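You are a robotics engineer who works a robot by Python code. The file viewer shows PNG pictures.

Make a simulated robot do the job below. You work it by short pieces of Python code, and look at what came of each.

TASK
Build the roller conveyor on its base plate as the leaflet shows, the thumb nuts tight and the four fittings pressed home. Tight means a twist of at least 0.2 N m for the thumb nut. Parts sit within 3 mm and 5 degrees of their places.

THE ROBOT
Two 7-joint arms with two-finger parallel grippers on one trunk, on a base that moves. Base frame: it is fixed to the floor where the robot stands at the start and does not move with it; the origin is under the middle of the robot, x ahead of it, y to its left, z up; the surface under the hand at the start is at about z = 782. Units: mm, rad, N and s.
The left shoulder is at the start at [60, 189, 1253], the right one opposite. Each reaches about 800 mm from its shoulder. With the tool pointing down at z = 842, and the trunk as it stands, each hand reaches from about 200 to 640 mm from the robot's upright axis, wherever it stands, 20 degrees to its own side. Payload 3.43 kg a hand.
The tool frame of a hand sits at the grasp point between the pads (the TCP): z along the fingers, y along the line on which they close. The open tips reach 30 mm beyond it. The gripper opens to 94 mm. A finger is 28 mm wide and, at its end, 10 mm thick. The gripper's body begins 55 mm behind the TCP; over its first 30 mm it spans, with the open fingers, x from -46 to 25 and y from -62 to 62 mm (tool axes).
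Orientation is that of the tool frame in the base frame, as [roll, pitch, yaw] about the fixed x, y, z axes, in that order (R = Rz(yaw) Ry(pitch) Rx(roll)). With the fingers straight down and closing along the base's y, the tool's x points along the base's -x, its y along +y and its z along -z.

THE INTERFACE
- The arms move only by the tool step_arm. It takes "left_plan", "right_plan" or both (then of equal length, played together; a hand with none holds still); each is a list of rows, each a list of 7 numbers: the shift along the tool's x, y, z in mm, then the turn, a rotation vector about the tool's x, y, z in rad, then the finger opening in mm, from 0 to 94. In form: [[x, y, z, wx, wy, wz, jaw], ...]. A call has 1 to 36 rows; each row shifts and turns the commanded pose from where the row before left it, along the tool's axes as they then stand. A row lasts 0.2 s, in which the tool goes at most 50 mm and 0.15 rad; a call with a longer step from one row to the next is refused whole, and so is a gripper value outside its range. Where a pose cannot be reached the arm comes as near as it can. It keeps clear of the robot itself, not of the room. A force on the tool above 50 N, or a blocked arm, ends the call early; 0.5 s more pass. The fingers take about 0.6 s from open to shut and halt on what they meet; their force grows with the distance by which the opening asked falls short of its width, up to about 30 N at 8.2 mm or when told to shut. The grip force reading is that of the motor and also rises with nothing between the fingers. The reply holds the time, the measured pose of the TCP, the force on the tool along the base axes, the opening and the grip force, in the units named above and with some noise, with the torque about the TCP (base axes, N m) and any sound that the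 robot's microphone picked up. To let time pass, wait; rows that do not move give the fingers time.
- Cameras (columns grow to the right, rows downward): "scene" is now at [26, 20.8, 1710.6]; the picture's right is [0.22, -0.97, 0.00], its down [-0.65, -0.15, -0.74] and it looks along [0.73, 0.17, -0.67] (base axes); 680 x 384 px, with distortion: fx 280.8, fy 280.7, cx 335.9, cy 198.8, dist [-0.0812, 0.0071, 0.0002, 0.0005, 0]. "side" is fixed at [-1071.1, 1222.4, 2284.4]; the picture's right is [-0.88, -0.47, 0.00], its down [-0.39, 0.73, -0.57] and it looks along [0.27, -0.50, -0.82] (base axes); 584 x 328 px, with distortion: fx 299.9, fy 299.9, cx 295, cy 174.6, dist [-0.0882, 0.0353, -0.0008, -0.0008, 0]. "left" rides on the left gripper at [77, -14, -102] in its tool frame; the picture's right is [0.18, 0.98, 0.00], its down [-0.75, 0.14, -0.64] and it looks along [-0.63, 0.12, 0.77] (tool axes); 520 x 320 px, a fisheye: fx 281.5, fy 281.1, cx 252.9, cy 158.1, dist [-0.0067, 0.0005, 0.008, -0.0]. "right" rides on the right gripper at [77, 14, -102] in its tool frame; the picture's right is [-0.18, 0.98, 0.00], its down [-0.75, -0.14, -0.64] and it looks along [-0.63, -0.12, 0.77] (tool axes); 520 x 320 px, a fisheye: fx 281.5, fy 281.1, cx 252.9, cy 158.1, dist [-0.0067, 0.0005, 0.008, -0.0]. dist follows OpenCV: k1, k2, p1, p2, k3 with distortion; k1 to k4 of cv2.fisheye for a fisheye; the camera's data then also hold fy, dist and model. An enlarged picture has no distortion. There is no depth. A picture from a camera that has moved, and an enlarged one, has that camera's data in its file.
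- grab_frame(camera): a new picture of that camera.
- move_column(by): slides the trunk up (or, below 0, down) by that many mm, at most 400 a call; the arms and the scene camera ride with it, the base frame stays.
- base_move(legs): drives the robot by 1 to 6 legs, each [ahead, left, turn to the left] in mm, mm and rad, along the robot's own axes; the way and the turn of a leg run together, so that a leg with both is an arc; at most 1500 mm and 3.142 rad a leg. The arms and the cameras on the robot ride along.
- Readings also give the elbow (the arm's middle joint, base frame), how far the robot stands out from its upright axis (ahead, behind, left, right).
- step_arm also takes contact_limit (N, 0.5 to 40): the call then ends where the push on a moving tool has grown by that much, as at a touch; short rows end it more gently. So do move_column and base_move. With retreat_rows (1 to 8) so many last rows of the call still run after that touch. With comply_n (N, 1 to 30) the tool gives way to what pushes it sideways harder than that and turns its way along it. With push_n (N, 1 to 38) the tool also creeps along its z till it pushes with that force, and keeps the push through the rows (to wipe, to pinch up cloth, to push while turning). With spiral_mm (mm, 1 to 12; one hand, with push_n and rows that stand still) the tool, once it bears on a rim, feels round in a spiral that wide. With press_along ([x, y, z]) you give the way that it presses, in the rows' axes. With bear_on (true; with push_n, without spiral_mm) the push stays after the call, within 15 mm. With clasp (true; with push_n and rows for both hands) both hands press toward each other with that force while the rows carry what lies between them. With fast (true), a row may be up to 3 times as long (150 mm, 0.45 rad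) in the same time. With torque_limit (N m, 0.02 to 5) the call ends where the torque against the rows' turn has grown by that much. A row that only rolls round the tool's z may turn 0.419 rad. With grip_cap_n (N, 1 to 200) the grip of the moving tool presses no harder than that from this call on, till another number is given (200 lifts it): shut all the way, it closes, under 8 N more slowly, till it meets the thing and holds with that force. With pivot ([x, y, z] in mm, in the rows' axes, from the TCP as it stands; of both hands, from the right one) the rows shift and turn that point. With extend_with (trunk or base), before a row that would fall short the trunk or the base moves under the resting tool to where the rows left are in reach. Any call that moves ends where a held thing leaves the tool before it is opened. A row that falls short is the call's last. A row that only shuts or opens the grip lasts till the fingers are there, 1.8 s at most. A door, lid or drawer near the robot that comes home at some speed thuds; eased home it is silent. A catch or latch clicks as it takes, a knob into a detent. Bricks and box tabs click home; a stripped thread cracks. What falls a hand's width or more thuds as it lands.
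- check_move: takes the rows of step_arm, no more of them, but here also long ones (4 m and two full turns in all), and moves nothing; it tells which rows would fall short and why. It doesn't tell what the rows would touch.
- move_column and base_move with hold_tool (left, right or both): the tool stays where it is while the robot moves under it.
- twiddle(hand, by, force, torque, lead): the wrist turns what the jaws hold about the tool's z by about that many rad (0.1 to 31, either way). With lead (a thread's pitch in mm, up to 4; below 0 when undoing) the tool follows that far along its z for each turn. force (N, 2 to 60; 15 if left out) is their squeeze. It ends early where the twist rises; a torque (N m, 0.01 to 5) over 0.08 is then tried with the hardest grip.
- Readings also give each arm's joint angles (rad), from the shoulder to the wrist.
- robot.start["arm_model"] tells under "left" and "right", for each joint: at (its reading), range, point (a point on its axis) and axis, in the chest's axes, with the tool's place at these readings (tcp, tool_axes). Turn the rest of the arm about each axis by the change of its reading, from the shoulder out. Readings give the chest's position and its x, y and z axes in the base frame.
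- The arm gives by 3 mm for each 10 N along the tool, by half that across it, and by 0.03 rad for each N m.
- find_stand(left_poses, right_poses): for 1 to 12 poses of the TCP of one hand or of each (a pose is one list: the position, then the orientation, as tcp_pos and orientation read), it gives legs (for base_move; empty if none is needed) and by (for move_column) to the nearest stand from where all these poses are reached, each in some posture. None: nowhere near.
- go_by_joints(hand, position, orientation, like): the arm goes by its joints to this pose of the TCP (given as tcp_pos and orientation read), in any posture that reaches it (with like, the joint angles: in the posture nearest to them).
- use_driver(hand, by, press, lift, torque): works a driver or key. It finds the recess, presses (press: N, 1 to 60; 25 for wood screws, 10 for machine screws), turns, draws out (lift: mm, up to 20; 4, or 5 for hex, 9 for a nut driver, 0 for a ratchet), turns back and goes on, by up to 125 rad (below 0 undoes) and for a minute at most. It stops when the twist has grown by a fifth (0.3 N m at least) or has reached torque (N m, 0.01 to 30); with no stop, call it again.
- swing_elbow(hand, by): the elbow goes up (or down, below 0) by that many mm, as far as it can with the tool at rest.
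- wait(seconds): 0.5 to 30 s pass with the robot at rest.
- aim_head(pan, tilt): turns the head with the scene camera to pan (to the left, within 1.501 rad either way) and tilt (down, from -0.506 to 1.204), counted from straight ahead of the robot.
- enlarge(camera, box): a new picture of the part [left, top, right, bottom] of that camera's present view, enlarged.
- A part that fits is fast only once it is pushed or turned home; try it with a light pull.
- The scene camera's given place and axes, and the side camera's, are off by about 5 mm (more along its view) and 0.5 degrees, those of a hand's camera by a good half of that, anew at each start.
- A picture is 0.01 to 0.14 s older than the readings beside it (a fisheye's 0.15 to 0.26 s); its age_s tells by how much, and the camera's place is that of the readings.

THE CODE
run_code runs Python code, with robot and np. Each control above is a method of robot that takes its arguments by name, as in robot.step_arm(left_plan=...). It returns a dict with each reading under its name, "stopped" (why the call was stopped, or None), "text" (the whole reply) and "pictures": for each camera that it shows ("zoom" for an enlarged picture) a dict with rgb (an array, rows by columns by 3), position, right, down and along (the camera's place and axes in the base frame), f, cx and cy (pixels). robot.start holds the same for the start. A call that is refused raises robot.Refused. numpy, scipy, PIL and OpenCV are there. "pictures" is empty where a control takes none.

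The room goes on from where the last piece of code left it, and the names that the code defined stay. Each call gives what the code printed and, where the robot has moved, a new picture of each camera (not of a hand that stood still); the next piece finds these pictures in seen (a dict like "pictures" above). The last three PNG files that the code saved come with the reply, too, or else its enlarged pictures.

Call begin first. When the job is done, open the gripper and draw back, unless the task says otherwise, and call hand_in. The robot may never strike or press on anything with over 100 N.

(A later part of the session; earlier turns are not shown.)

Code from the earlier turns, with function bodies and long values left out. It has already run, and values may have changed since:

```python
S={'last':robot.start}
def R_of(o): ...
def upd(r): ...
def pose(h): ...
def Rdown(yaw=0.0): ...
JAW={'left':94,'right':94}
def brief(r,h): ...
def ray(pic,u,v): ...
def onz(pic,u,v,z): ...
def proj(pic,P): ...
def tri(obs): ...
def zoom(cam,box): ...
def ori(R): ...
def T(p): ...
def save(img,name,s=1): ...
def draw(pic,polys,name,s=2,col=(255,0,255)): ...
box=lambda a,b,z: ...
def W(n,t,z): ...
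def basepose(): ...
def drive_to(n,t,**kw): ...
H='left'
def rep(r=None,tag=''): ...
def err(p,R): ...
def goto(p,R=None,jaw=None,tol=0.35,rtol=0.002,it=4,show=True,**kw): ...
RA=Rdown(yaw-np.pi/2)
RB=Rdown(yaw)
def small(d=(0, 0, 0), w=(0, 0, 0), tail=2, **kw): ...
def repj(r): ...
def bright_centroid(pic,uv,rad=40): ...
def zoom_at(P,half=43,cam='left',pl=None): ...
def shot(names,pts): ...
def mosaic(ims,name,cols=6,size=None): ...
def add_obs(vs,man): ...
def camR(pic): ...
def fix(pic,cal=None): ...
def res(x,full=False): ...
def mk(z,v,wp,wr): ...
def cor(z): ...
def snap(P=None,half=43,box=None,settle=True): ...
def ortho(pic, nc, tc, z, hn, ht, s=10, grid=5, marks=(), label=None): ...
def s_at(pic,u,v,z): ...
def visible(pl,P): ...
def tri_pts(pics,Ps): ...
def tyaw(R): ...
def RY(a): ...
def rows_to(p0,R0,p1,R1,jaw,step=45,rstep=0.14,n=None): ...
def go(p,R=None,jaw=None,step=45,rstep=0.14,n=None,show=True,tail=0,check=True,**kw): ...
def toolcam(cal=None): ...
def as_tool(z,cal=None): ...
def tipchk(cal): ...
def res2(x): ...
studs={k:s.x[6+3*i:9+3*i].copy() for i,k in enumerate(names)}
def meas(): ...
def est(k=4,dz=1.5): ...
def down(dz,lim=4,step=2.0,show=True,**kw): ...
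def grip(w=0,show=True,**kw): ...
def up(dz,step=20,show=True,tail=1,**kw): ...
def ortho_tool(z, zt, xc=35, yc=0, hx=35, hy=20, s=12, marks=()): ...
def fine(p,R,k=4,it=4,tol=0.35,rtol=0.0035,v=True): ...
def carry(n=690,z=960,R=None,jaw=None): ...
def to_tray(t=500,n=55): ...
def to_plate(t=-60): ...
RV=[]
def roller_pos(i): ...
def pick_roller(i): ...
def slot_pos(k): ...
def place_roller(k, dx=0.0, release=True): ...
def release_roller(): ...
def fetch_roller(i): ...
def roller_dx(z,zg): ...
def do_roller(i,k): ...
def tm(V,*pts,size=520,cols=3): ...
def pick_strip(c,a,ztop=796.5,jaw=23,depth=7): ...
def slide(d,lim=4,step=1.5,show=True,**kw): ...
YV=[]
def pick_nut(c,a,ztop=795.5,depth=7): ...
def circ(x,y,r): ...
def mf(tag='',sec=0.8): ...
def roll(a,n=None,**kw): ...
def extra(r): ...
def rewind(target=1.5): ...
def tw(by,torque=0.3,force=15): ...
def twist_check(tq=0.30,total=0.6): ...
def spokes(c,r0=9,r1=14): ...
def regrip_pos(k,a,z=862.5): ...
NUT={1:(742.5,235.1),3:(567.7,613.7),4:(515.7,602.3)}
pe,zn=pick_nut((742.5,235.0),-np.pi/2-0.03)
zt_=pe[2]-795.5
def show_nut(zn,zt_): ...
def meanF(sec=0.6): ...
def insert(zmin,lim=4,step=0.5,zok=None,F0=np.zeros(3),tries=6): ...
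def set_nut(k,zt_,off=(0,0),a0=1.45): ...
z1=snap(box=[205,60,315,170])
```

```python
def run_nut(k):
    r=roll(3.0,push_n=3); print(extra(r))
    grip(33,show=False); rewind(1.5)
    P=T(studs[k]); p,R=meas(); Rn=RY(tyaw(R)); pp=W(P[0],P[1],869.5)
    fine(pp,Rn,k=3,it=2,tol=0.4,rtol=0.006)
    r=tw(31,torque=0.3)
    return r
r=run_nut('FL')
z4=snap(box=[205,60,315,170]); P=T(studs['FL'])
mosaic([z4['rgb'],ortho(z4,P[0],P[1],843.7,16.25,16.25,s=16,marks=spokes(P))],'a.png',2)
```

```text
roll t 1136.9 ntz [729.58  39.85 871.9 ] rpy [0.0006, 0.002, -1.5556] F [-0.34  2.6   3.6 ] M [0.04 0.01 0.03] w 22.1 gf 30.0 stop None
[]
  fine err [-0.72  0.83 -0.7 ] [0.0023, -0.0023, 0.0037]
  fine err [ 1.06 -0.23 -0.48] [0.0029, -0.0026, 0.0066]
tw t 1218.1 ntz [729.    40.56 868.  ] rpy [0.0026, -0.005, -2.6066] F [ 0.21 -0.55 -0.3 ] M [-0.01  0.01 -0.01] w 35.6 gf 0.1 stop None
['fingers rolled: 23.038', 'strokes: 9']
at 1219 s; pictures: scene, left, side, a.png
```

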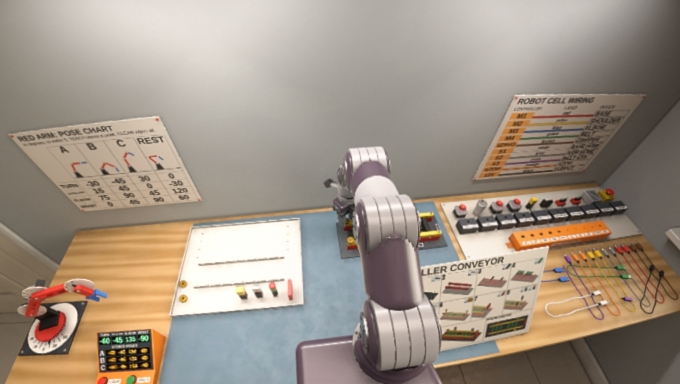

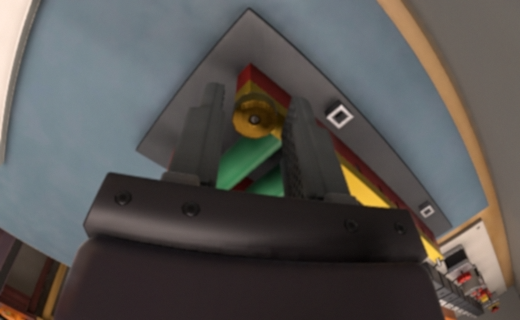

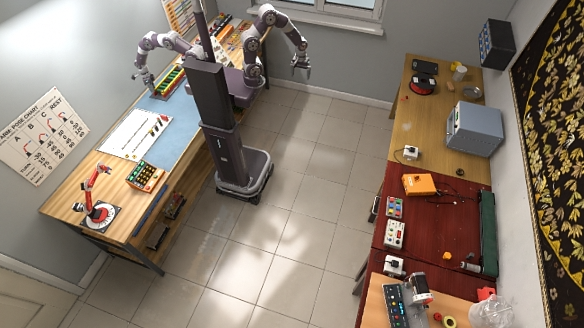

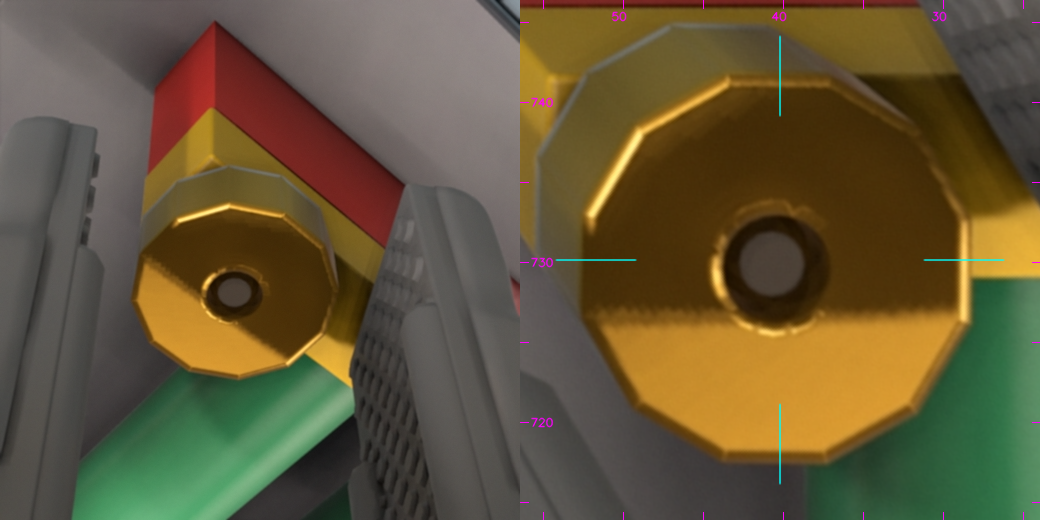

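```python
rewind(1.5)
r=tw(15,torque=0.3)
z4=snap(box=[205,60,315,170]); P=T(studs['FL'])
mosaic([z4['rgb'],ortho(z4,P[0],P[1],843.7,16.25,16.25,s=16,marks=spokes(P))],'a.png',2)
```

```text
tw t 1259.5 ntz [729.83  40.11 863.6 ] rpy [-0.0066, -0.009, -1.2896] F [-0.38  0.17  0.3 ] M [0.02 0.02 0.02] w 37.2 gf 0.0 stop the twist at the wrist rose to the torque asked for
['fingers rolled: 8.971', 'strokes: 5', 'stopped: the twist at the wrist rose to the torque asked for']
at 1260 s; pictures: scene, left, side, a.png
```

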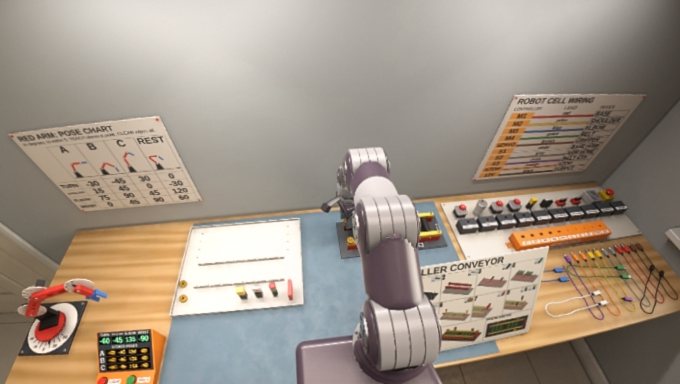

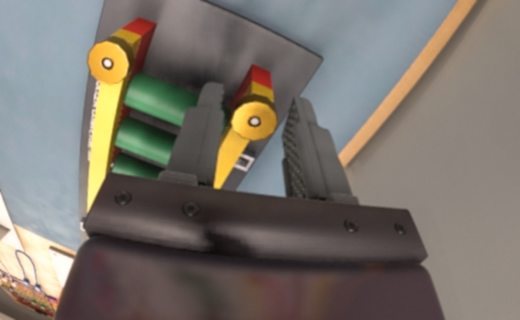

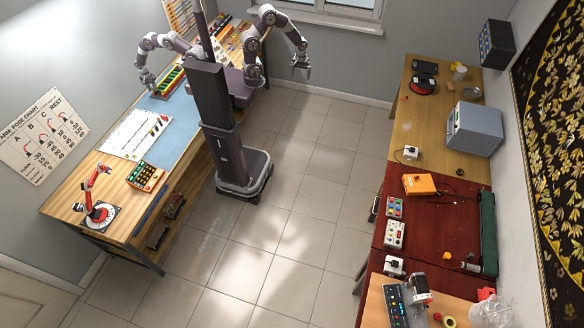

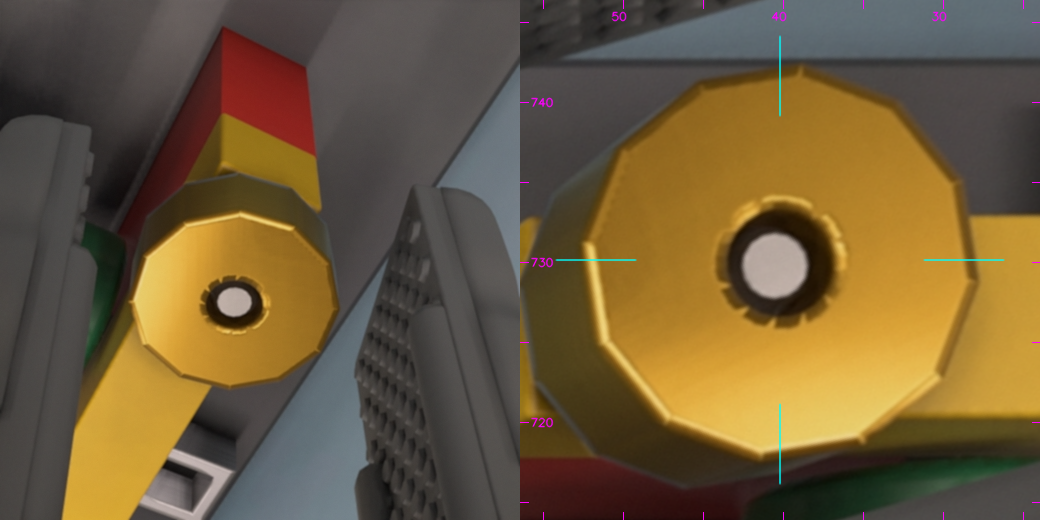

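```python
def snug(k,a=None,steps=11,z=864.5):
    P=T(studs[k]); JAW[H]=34
    if a is None: rewind(0.8); a=tyaw(pose(H)[1])
    pp=W(P[0],P[1],z); go(pp,RY(a),jaw=34,show=False,tail=1,rstep=0.15); fine(pp,RY(a),k=3,it=2,tol=0.5,rtol=0.006,v=False)
    grip(0,show=False); ims=[];a0=tyaw(pose(H)[1]); log=[]
    for i in range(steps+1):
        if i: upd(robot.step_arm(left_plan=[[0,0,0,0,0,0.08,0]]))
        r=S['last']; zz=snap(box=[215,75,300,160],settle=False)
        log.append((round(float(np.degrees(a0-tyaw(pose(H)[1])))),r['left_torque'][2],r['left_gripper_width']))
        if extra(r): print(extra(r))
        ims.append(ortho(zz,P[0],P[1],843.7,16,16,s=10,grid=0,marks=spokes(P),label='%d  M=%.2f'%(i,r['left_torque'][2])))
        if r['left_torque'][2]>0.45 or r['stopped']: break
    grip(34,show=False); print(log); mosaic(ims,'a.png',4)
snug('FL',np.radians(39.2))
```

```text
[(0, -0.02, 24.0), (4, 0.1, 23.9), (9, 0.07, 23.7), (14, 0.0, 23.5), (19, -0.05, 22.6), (22, 0.17, 22.5), (27, 0.28, 22.4), (31, 0.27, 22.4), (36, 0.24, 22.4), (40, 0.3, 22.4), (45, 0.24, 22.5), (50, 0.29, 22.5)]
at 1274 s; pictures: scene, left, side, a.png
```

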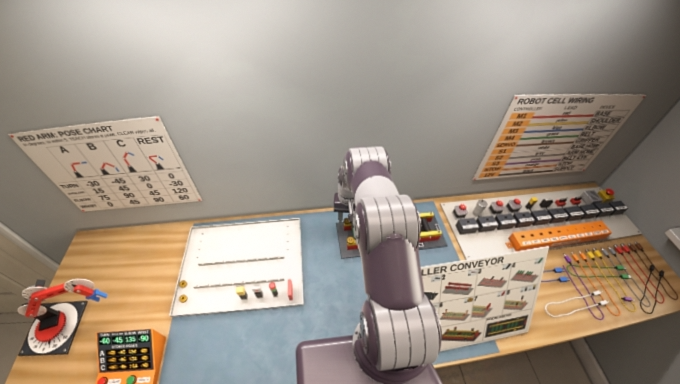

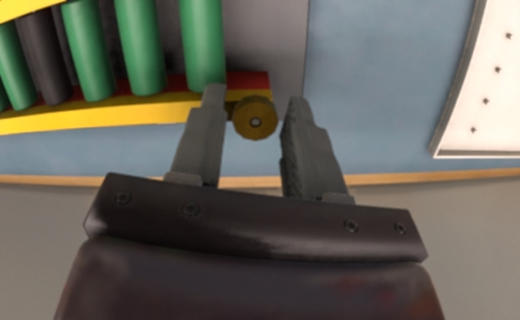

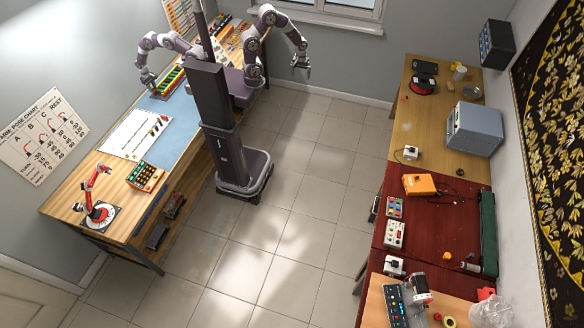

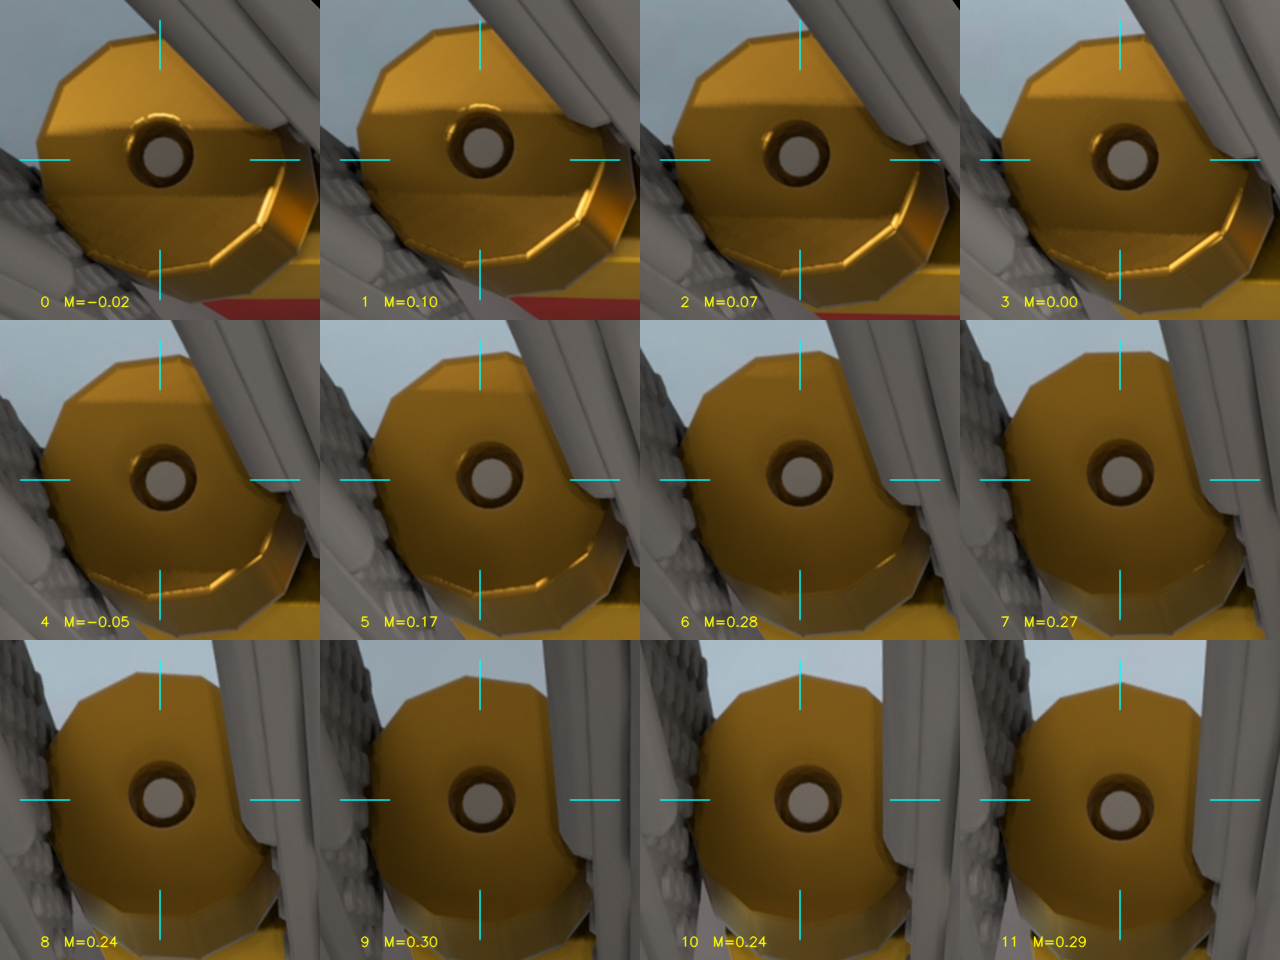

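```python
k='FL';P=T(studs[k])
grip(0,show=False); ims=[];a0=tyaw(pose(H)[1]); log=[]
for i in range(12):
    if i: upd(robot.step_arm(left_plan=[[0,0,0,0,0,0.08,0]]))
    r=S['last']; zz=snap(box=[215,75,300,160],settle=False)
    log.append((round(float(np.degrees(a0-tyaw(pose(H)[1])))),r['left_torque'][2],r['left_gripper_width'],r['left_force'][2]))
    if extra(r): print(extra(r))
    ims.append(ortho(zz,P[0],P[1],843.7,16,16,s=10,grid=0,marks=spokes(P),label='%d  M=%.2f'%(i,r['left_torque'][2])))
    if r['left_torque'][2]>0.42 or r['stopped']: break
grip(34,show=False); print(log); mosaic(ims,'a.png',4)
```

```text
[(0, 0.01, 22.6, 0.4), (4, 0.35, 22.6, 0.1), (8, 0.29, 22.6, 0.2), (13, 0.35, 22.6, 0.8), (18, 0.27, 22.6, 0.7), (22, 0.35, 22.1, -0.6), (27, 0.4, 22.1, 0.6), (31, 0.5, 22.1, 0.0)]
at 1279 s; pictures: scene, left, side, a.png
```

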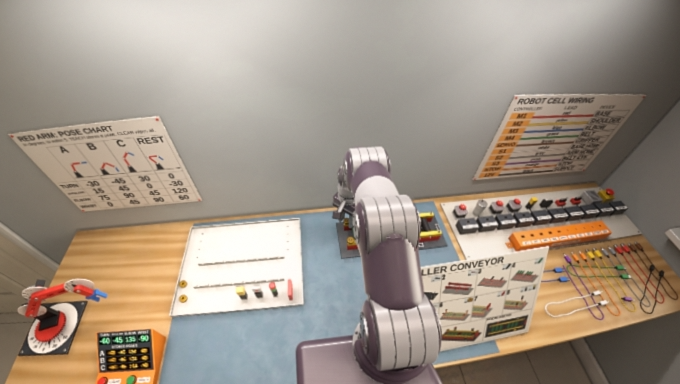

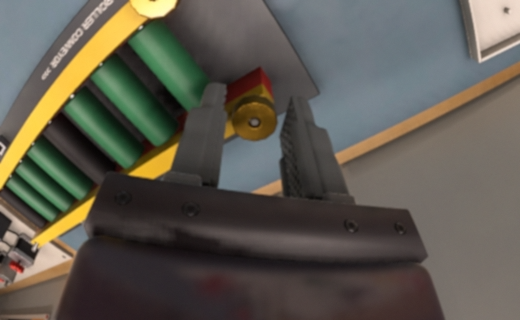

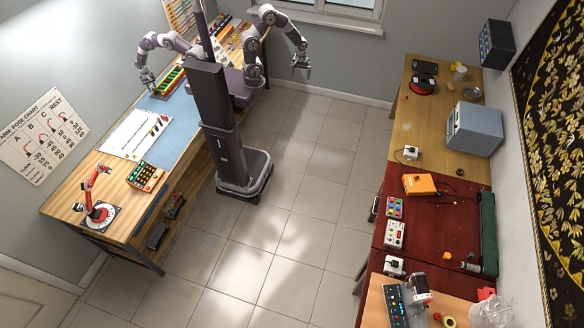

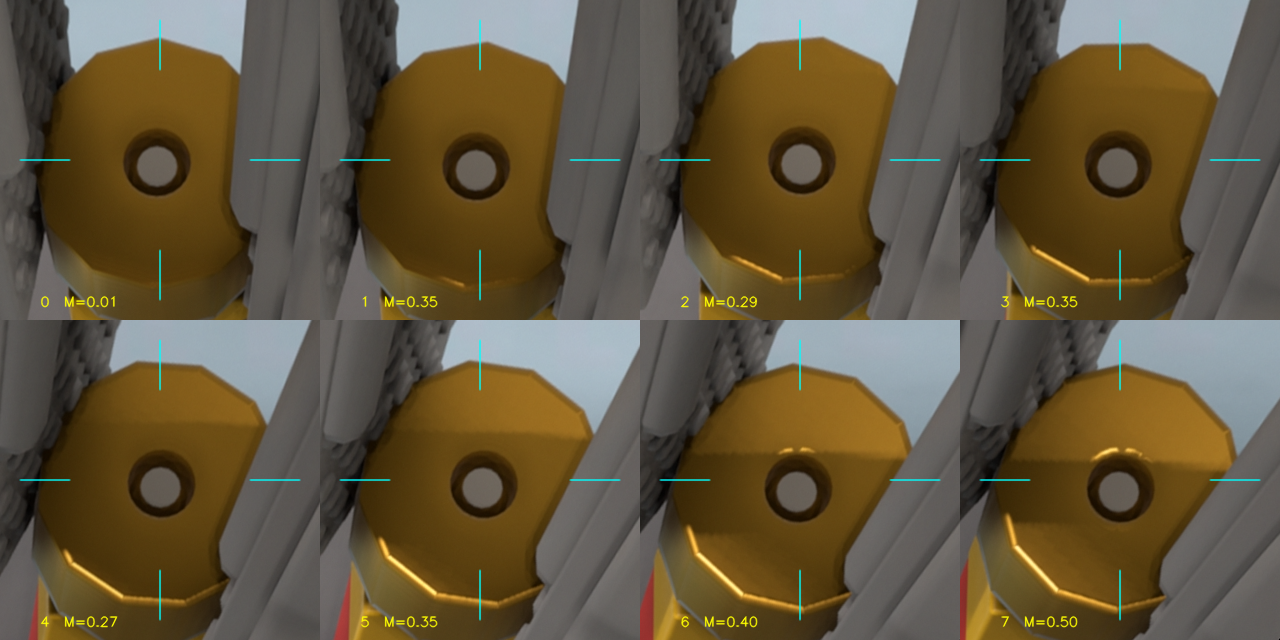

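```python
def snug(k,a=1.0,steps=30,z=864.5,tq=0.37):
    P=T(studs[k]); JAW[H]=34
    pp=W(P[0],P[1],z); go(pp,RY(a),jaw=34,show=False,tail=1,rstep=0.15); fine(pp,RY(a),k=3,it=2,tol=0.5,rtol=0.006,v=False)
    grip(0,show=False); ims=[];a0=tyaw(pose(H)[1]); log=[]
    for i in range(steps+1):
        if i: upd(robot.step_arm(left_plan=[[0,0,0,0,0,0.07,0]]))
        r=S['last']; zz=snap(box=[215,75,300,160],settle=False)
        log.append((round(float(np.degrees(a0-tyaw(pose(H)[1])))),r['left_torque'][2],r['left_gripper_width']))
        if extra(r): print(extra(r))
        ims.append(ortho(zz,P[0],P[1],843.7,16,16,s=7,grid=0,marks=spokes(P),label='%d  M=%.2f'%(i,r['left_torque'][2])))
        if r['left_torque'][2]>=tq or r['stopped']: break
    grip(34,show=False); print(log); mosaic(ims,'a.png',7)
up(35,step=10,show=False)
regrip_pos('NL',1.0,z=864.5)
snug('NL',1.0)
up(40,step=10)
```

```text
fine err [-0.5   0.25  0.22] [-0.0001, -0.0034, 0.0017]
  fine err [-0.4   0.86 -0.19] [-0.0001, -0.0035, 0.0025]
down t 1289.7 ntz [644.69  39.57 865.5 ] rpy [0.0026, 0.001, 0.9986] F [ 0.34 -0.37  0.1 ] M [-0.01 -0.01  0.  ] w 34.5 gf 0.0 stop None
[(0, 0.0, 23.9), (4, 0.09, 23.7), (8, 0.04, 23.3), (12, -0.04, 22.9), (15, 0.0, 22.5), (19, 0.27, 22.4), (23, 0.33, 22.9), (27, 0.35, 23.3), (31, 0.29, 23.3), (35, 0.26, 23.5), (40, 0.16, 23.8), (43, 0.17, 23.8), (48, 0.12, 23.7), (52, 0.07, 23.7), (56, -0.01, 23.3), (60, -0.1, 22.6), (64, 0.18, 22.2), (67, 0.42, 22.6)]
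up t 1305.8 ntz [646.58  39.34 903.9 ] rpy [-0.0006, 0.0, -0.1916] F [-1.08  0.19 -0.7 ] M [-0.02 -0.03  0.01] w 34.3 gf 0.1 stop None
at 1306 s; pictures: scene, left, side, a.png
```

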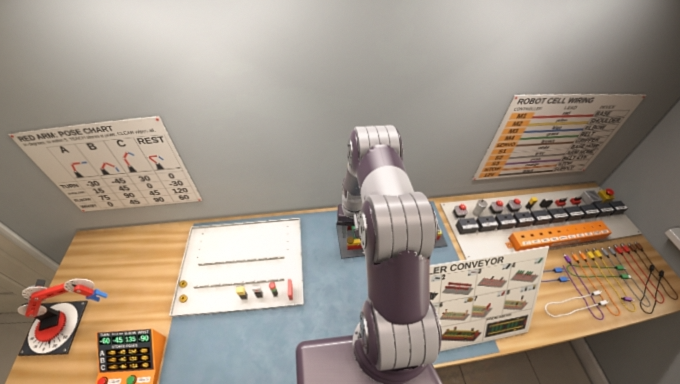

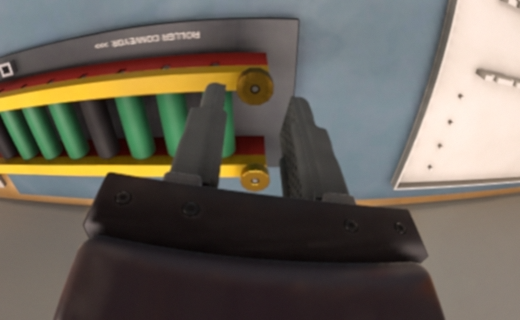

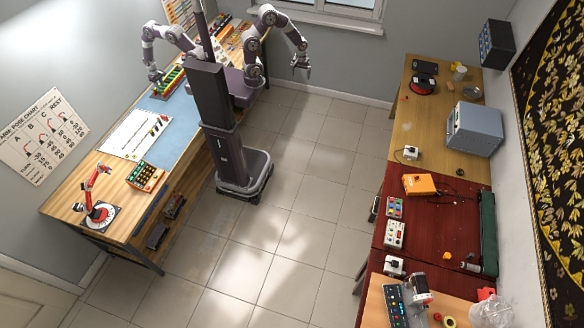

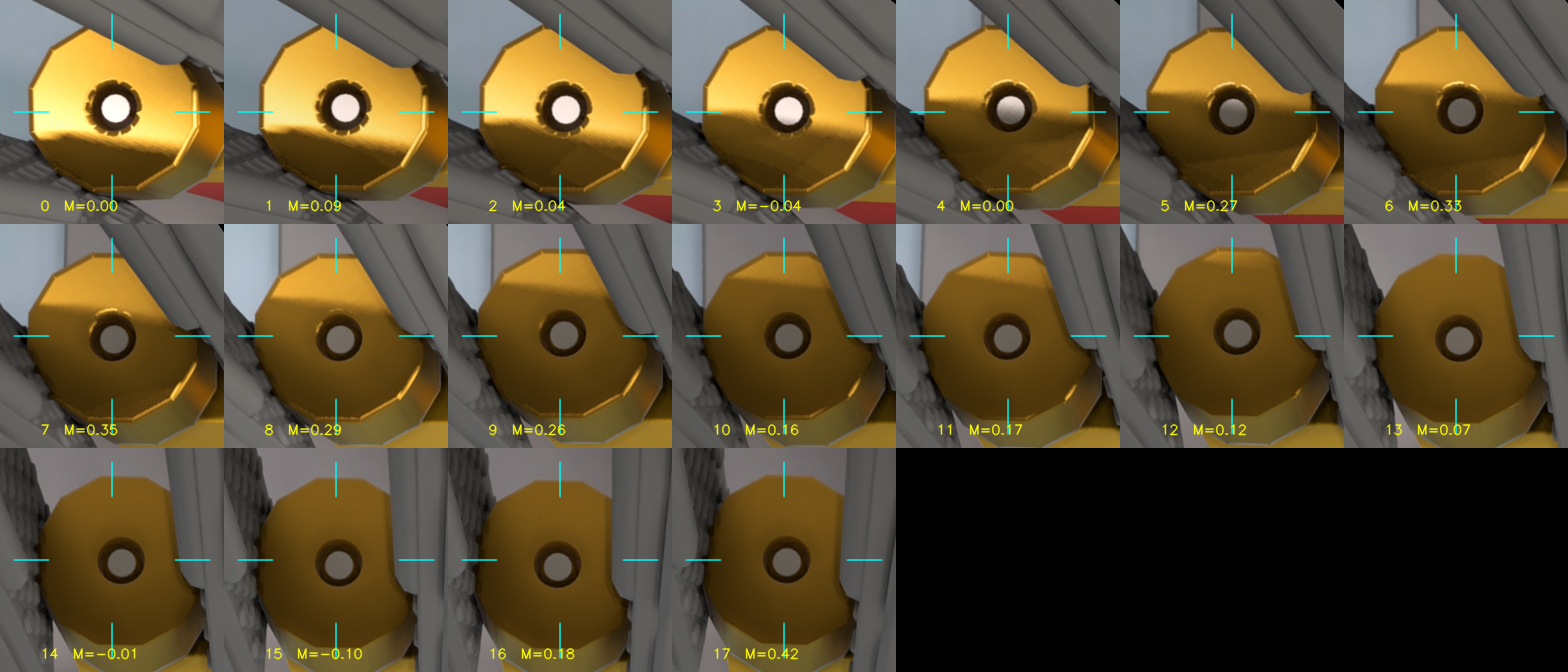

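```python
carry(n=620,z=930,R=RA); to_tray(600)
pe,zn=pick_nut((567.9,613.4),-np.pi/2-0.02,ztop=795.3)
zt_=pe[2]-795.3; print(zt_)
mosaic([zn['rgb'],show_nut(zn,zt_)],'a.png',2)
```

```text
base at [ 51.24 609.56   0.  ] dh -0.0032 stop None
  fine err [ 0.52 -0.37  0.52] [0.0001, -0.0017, -0.0013]
  fine err [ 0.04 -1.28 -0.26] [0.0, -0.0018, -0.0013]
  fine err [-0.44  0.77  0.74] [-0.0002, -0.002, -0.0007]
down t 1328.1 ntz [568.21 614.09 818.9 ] rpy [-0.0016, 0.0, -1.5896] F [-0.97  0.28 -0.6 ] M [ 0.01 -0.05  0.03] w 31.8 gf 0.1 stop None
grip t 1328.9 ntz [567.89 612.32 818.4 ] rpy [-0.0016, 0.0, -1.5896] F [-0.21 -0.06 -0.5 ] M [ 0.03  0.   -0.02] w 23.8 gf 30.3 stop None
gripped [567.52 612.65 818.35]
up t 1331.1 ntz [568.63 613.61 856.6 ] rpy [-0.0016, 0.0, -1.5896] F [-0.15  0.84 -0.3 ] M [0.01 0.01 0.04] w 23.8 gf 29.8 stop None
23.046601410430867
at 1332 s; pictures: scene, right, left, side, a.png
```

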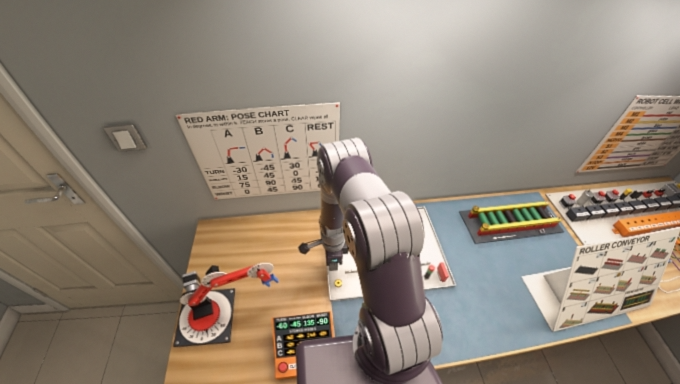

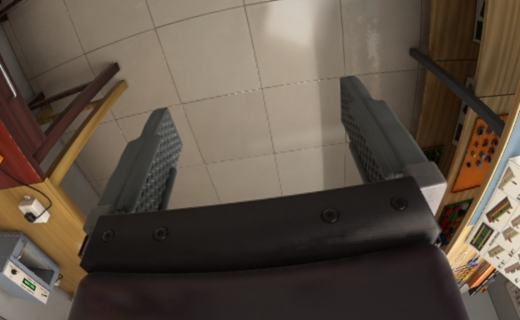

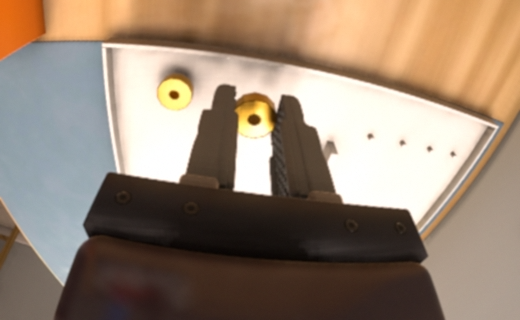

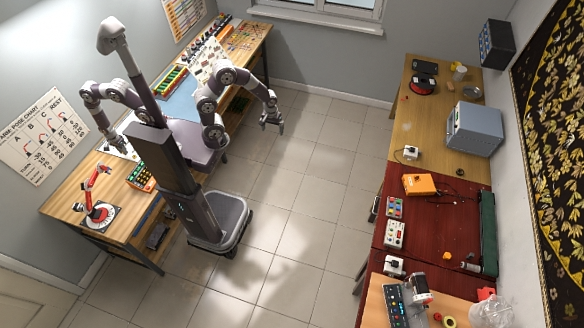

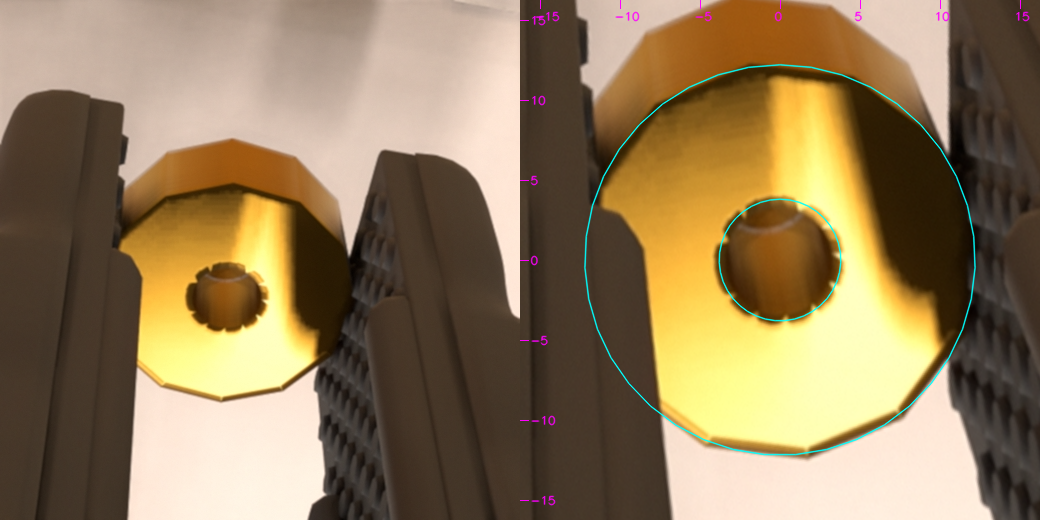

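```python
carry(n=660,z=930,R=RB); to_plate(-160)
zt=set_nut('FR',zt_,(0.0,-0.1),a0=1.3)
z1=snap(box=[205,60,315,170]); save(z1['rgb'],'a.png')
```

```text
base at [  58.32 -164.93    0.  ] dh 0.0098 stop None
  fine err [ 0.2  -0.96  0.87] [-0.0032, -0.001, -0.0007]
  fine err [-0.7   0.32  1.06] [-0.0032, -0.0006, -0.0007]
  fine err [ 0.97 -0.18 -0.81] [-0.0037, -0.0014, -0.0007]
  fine err [0.17 0.18 0.28] [-0.0033, -0.0006, -0.0005]
  ins z 870.8 F [0.84 1.67 1.15] stopped []
nut top z 847.9662650244973
at 1363 s; pictures: scene, right, left, side, a.png
```

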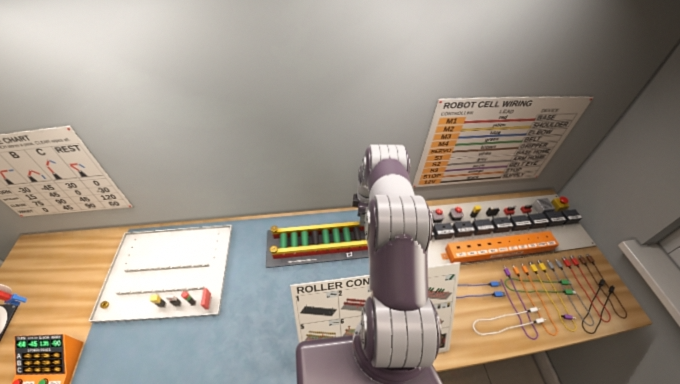

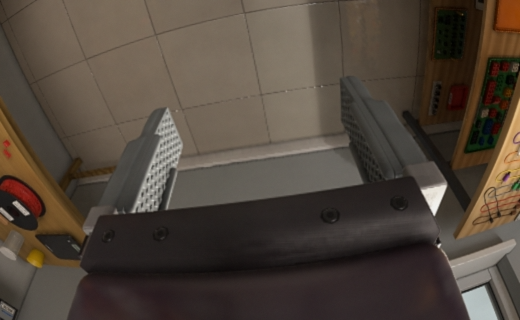

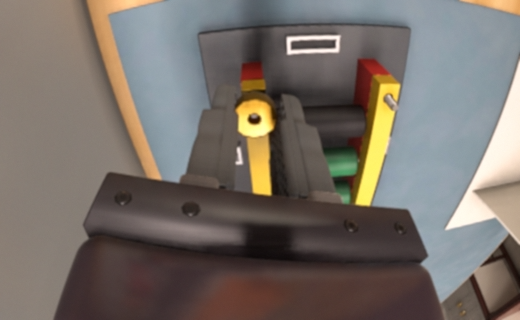

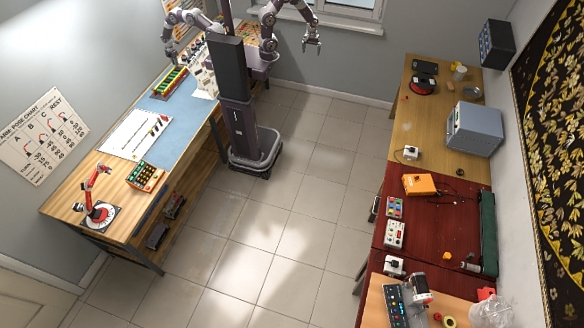

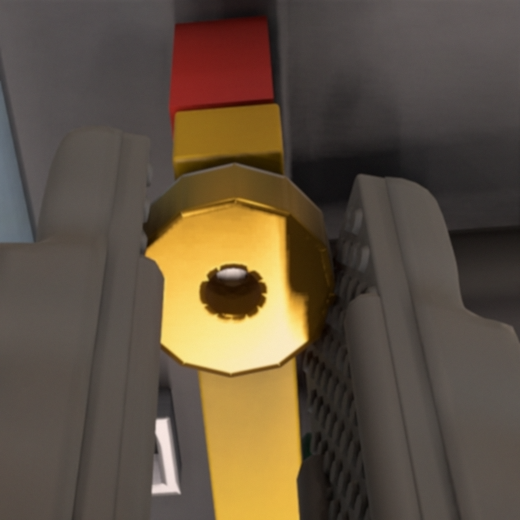

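```python
def run_all(k):
    r=run_nut(k)
    for i in range(2):
        if r['stopped']: break
        rewind(1.5); r=tw(15,torque=0.3)
    z4=snap(box=[205,60,315,170]); P=T(studs[k])
    mosaic([z4['rgb'],ortho(z4,P[0],P[1],843.7,16.25,16.25,s=16,marks=spokes(P))],'b.png',2)
    return r
r=run_all('FR')
```

```text
roll t 1366.1 ntz [ 731.79 -283.35  870.9 ] rpy [-0.0016, 0.003, -1.7076] F [1.53 6.23 1.8 ] M [0.06 0.01 0.03] w 22.3 gf 30.0 stop None
[]
  fine err [0.25 1.37 0.07] [0.0014, 0.0046, 0.0038]
  fine err [-0.3   0.16 -0.3 ] [-0.0012, -0.0052, 0.0044]
tw t 1437.4 ntz [ 731.26 -284.07  864.5 ] rpy [-0.0136, -0.003, -2.7616] F [ 0.19 -0.64  0.3 ] M [-0.01  0.    0.  ] w 35.5 gf 0.0 stop None
['fingers rolled: 23.038', 'strokes: 8']
tw t 1489.5 ntz [ 731.84 -283.66  863.5 ] rpy [0.0016, 0.01, -0.5356] F [0.13 0.18 0.8 ] M [-0.01  0.   -0.02] w 37.3 gf 0.0 stop it turns too hard, or the strokes slip, at about 0.27 N m
['fingers rolled: 10.699', 'strokes: 6', 'stopped: it turns too hard, or the strokes slip, at about 0.27 N m']
at 1490 s; pictures: scene, left, side, b.png
```

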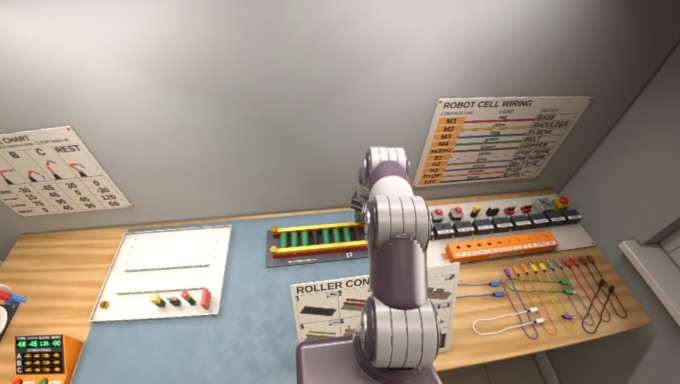

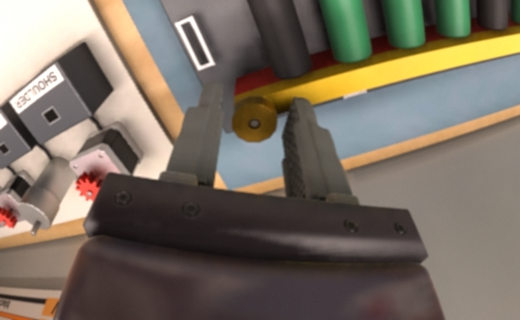

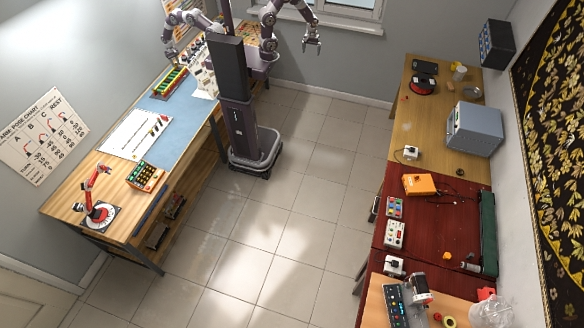

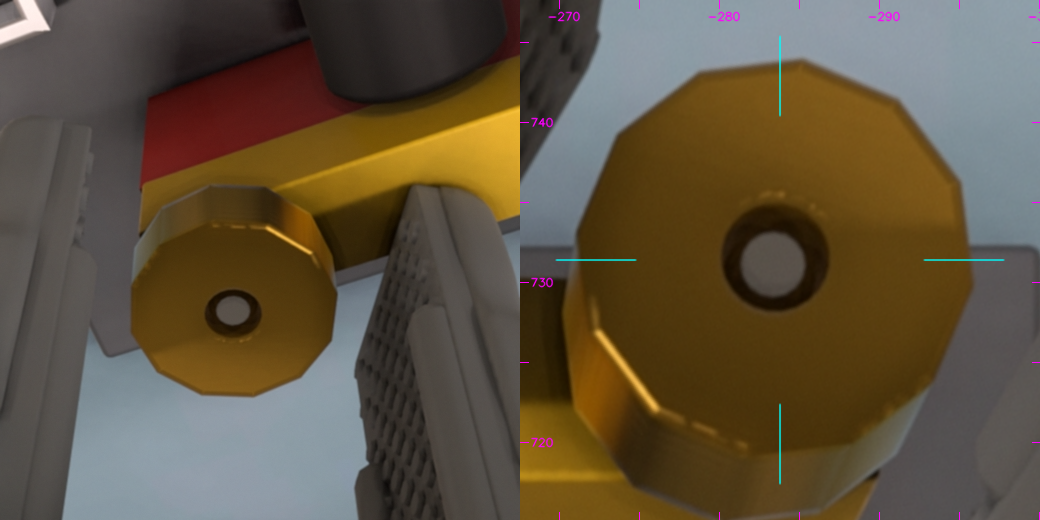

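```python
snug('FR',1.0)
up(40,step=10)
```

```text
[(0, 0.01, 22.2), (3, 0.23, 22.2), (8, 0.19, 22.2), (12, 0.28, 22.2), (16, 0.24, 22.2), (20, 0.18, 22.2), (24, 0.27, 22.2), (28, 0.28, 22.2), (32, 0.32, 22.2), (36, 0.12, 22.2), (39, 0.26, 22.2), (44, 0.28, 22.2), (48, 0.3, 22.2), (52, 0.24, 22.2), (56, 0.36, 22.2), (60, 0.37, 22.2)]
up t 1507.5 ntz [ 730.05 -284.56  905.  ] rpy [-0.0036, 0.003, -0.0514] F [ 0.2  -0.04 -0.8 ] M [ 0.01 -0.    0.03] w 34.6 gf 0.2 stop None
at 1508 s; pictures: scene, left, side, a.png
```

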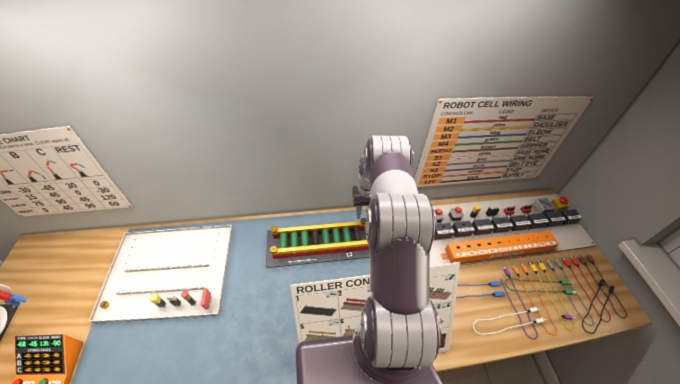

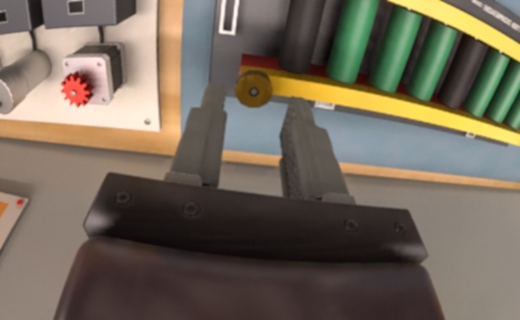

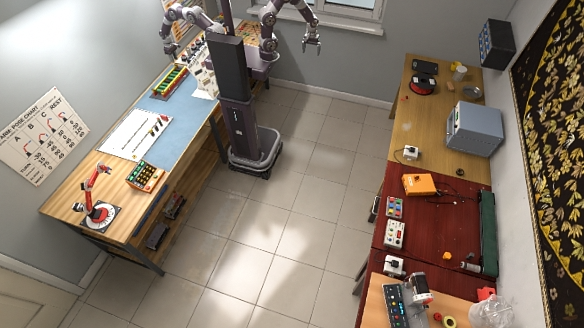

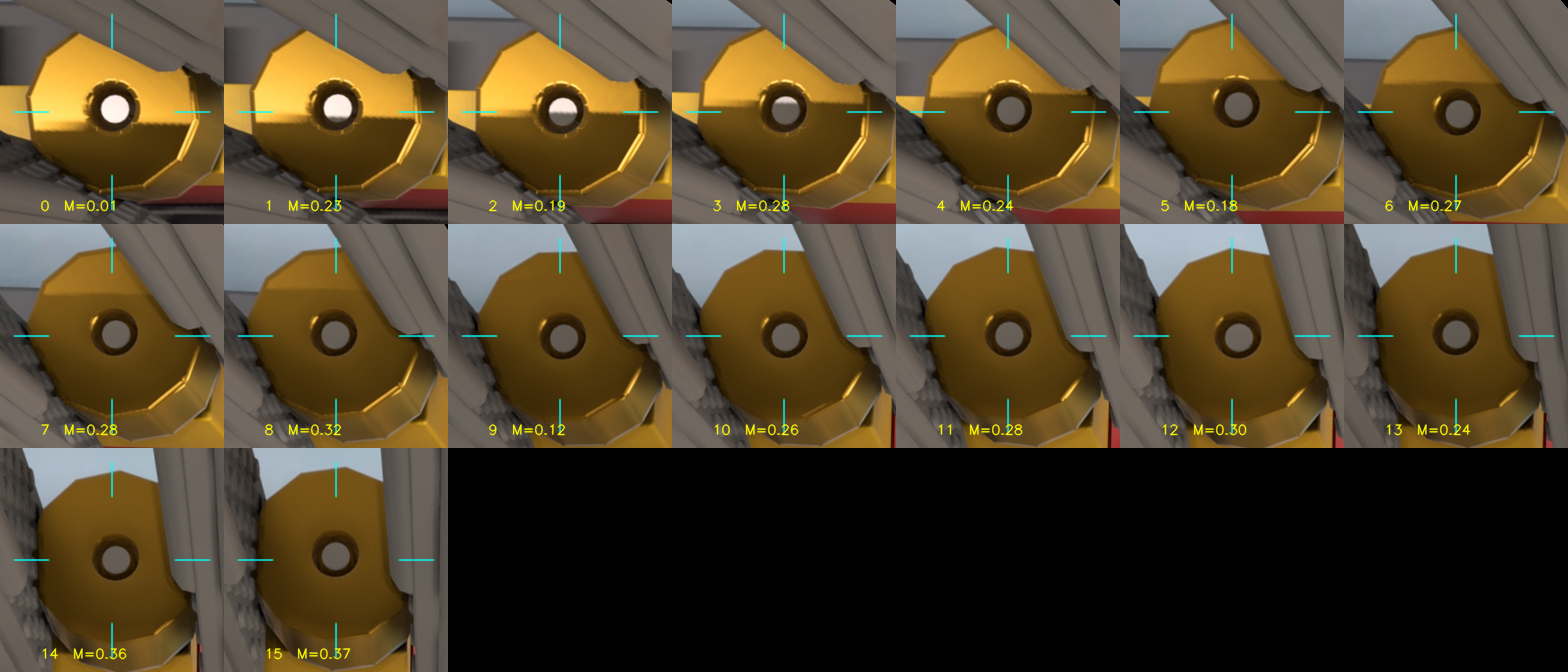

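```python
carry(n=660,z=935,R=RA); to_tray(590)
pe,zn=pick_nut((516.2,602.3),-np.pi/2-0.03,ztop=795.3)
zt_=pe[2]-795.3; print(zt_)
mosaic([zn['rgb'],show_nut(zn,zt_)],'a.png',2)
```

```text
base at [ 53.75 590.21   0.  ] dh -0.0022 stop None
  fine err [-2.03  1.13  1.33] [0.0002, -0.0003, 0.0032]
  fine err [-2.36 -1.14 -0.17] [0.0001, 0.0002, 0.0028]
  fine err [-0.05 -0.11 -0.3 ] [-0.0006, 0.0, 0.0033]
down t 1531.5 ntz [514.85 601.55 818.  ] rpy [-0.0006, 0.001, -1.6036] F [-0.05 -0.3   0.7 ] M [-0.    0.03  0.02] w 31.7 gf 0.1 stop None
grip t 1532.3 ntz [515.43 601.95 818.4 ] rpy [-0.0006, 0.001, -1.6036] F [-0.26  0.25 -0.2 ] M [-0.05  0.01 -0.01] w 23.8 gf 30.4 stop None
gripped [515.97 602.22 818.61]
up t 1534.4 ntz [516.57 601.54 855.1 ] rpy [-0.0006, -0.001, -1.6036] F [-0.21  0.55 -0.3 ] M [ 0.02  0.01 -0.03] w 23.8 gf 30.1 stop None
23.312229240353417
at 1535 s; pictures: scene, right, left, side, a.png
```

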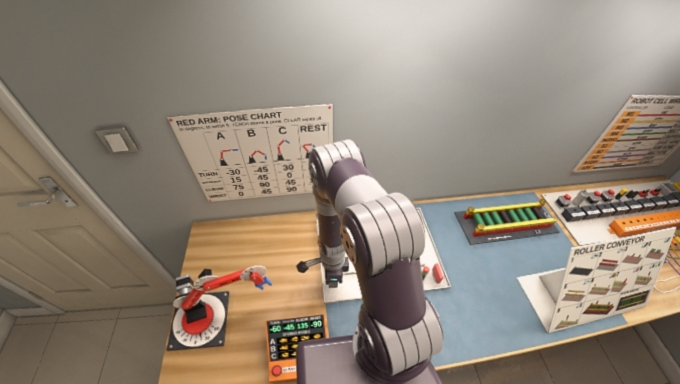

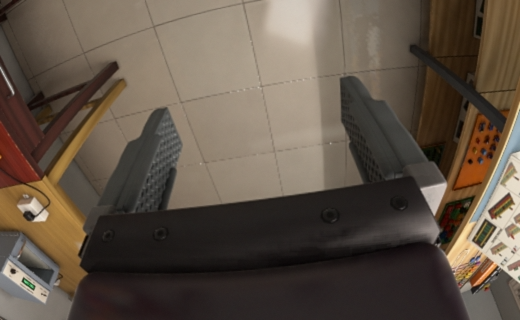

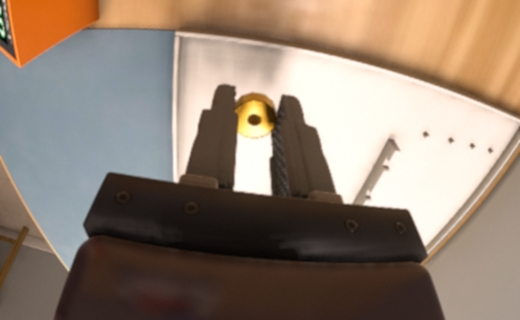

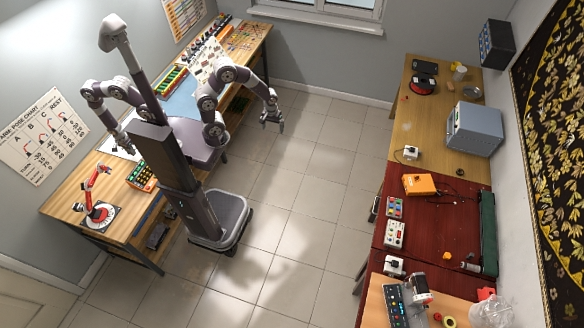

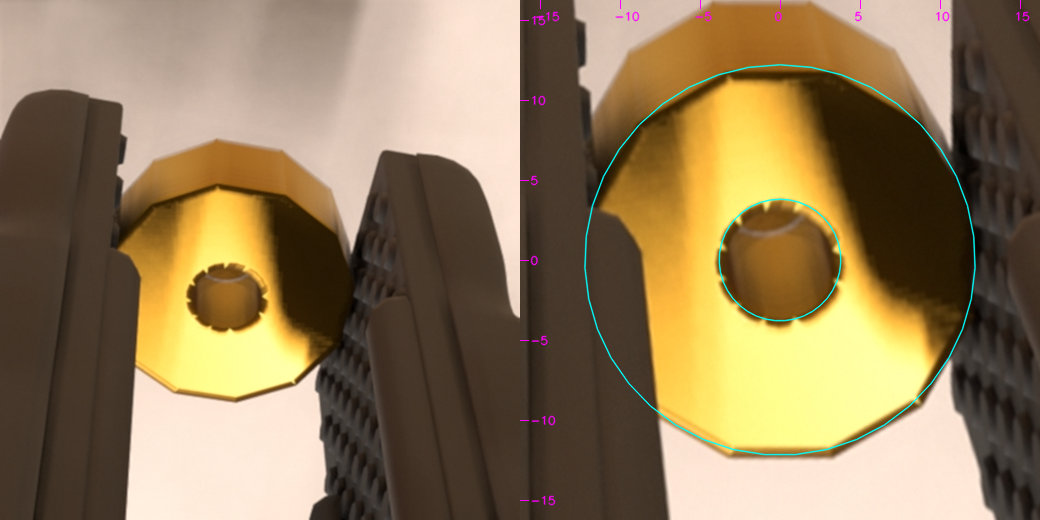

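```python
carry(n=660,z=930,R=RB); to_plate(-150)
zt=set_nut('NR',zt_,(-0.2,0.0),a0=1.3)
z1=snap(box=[205,60,315,170]); save(z1['rgb'],'a.png')
```

```text
base at [  61.38 -141.71    0.  ] dh 0.0078 stop None
  fine err [-1.61 -0.3  -0.92] [-0.0016, -0.005, -0.0008]
  fine err [ 0.32 -0.02 -0.06] [-0.0021, -0.0053, -0.0008]
  fine err [-0.15  0.49  0.01] [-0.0006, 0.0024, -0.0002]
  fine err [ 0.05 -0.92  0.04] [-0.0008, 0.0024, -0.0003]
  ins z 871.0 F [2.03 0.34 0.41] stopped []
nut top z 847.7250988443138
at 1567 s; pictures: scene, right, left, side, a.png
```

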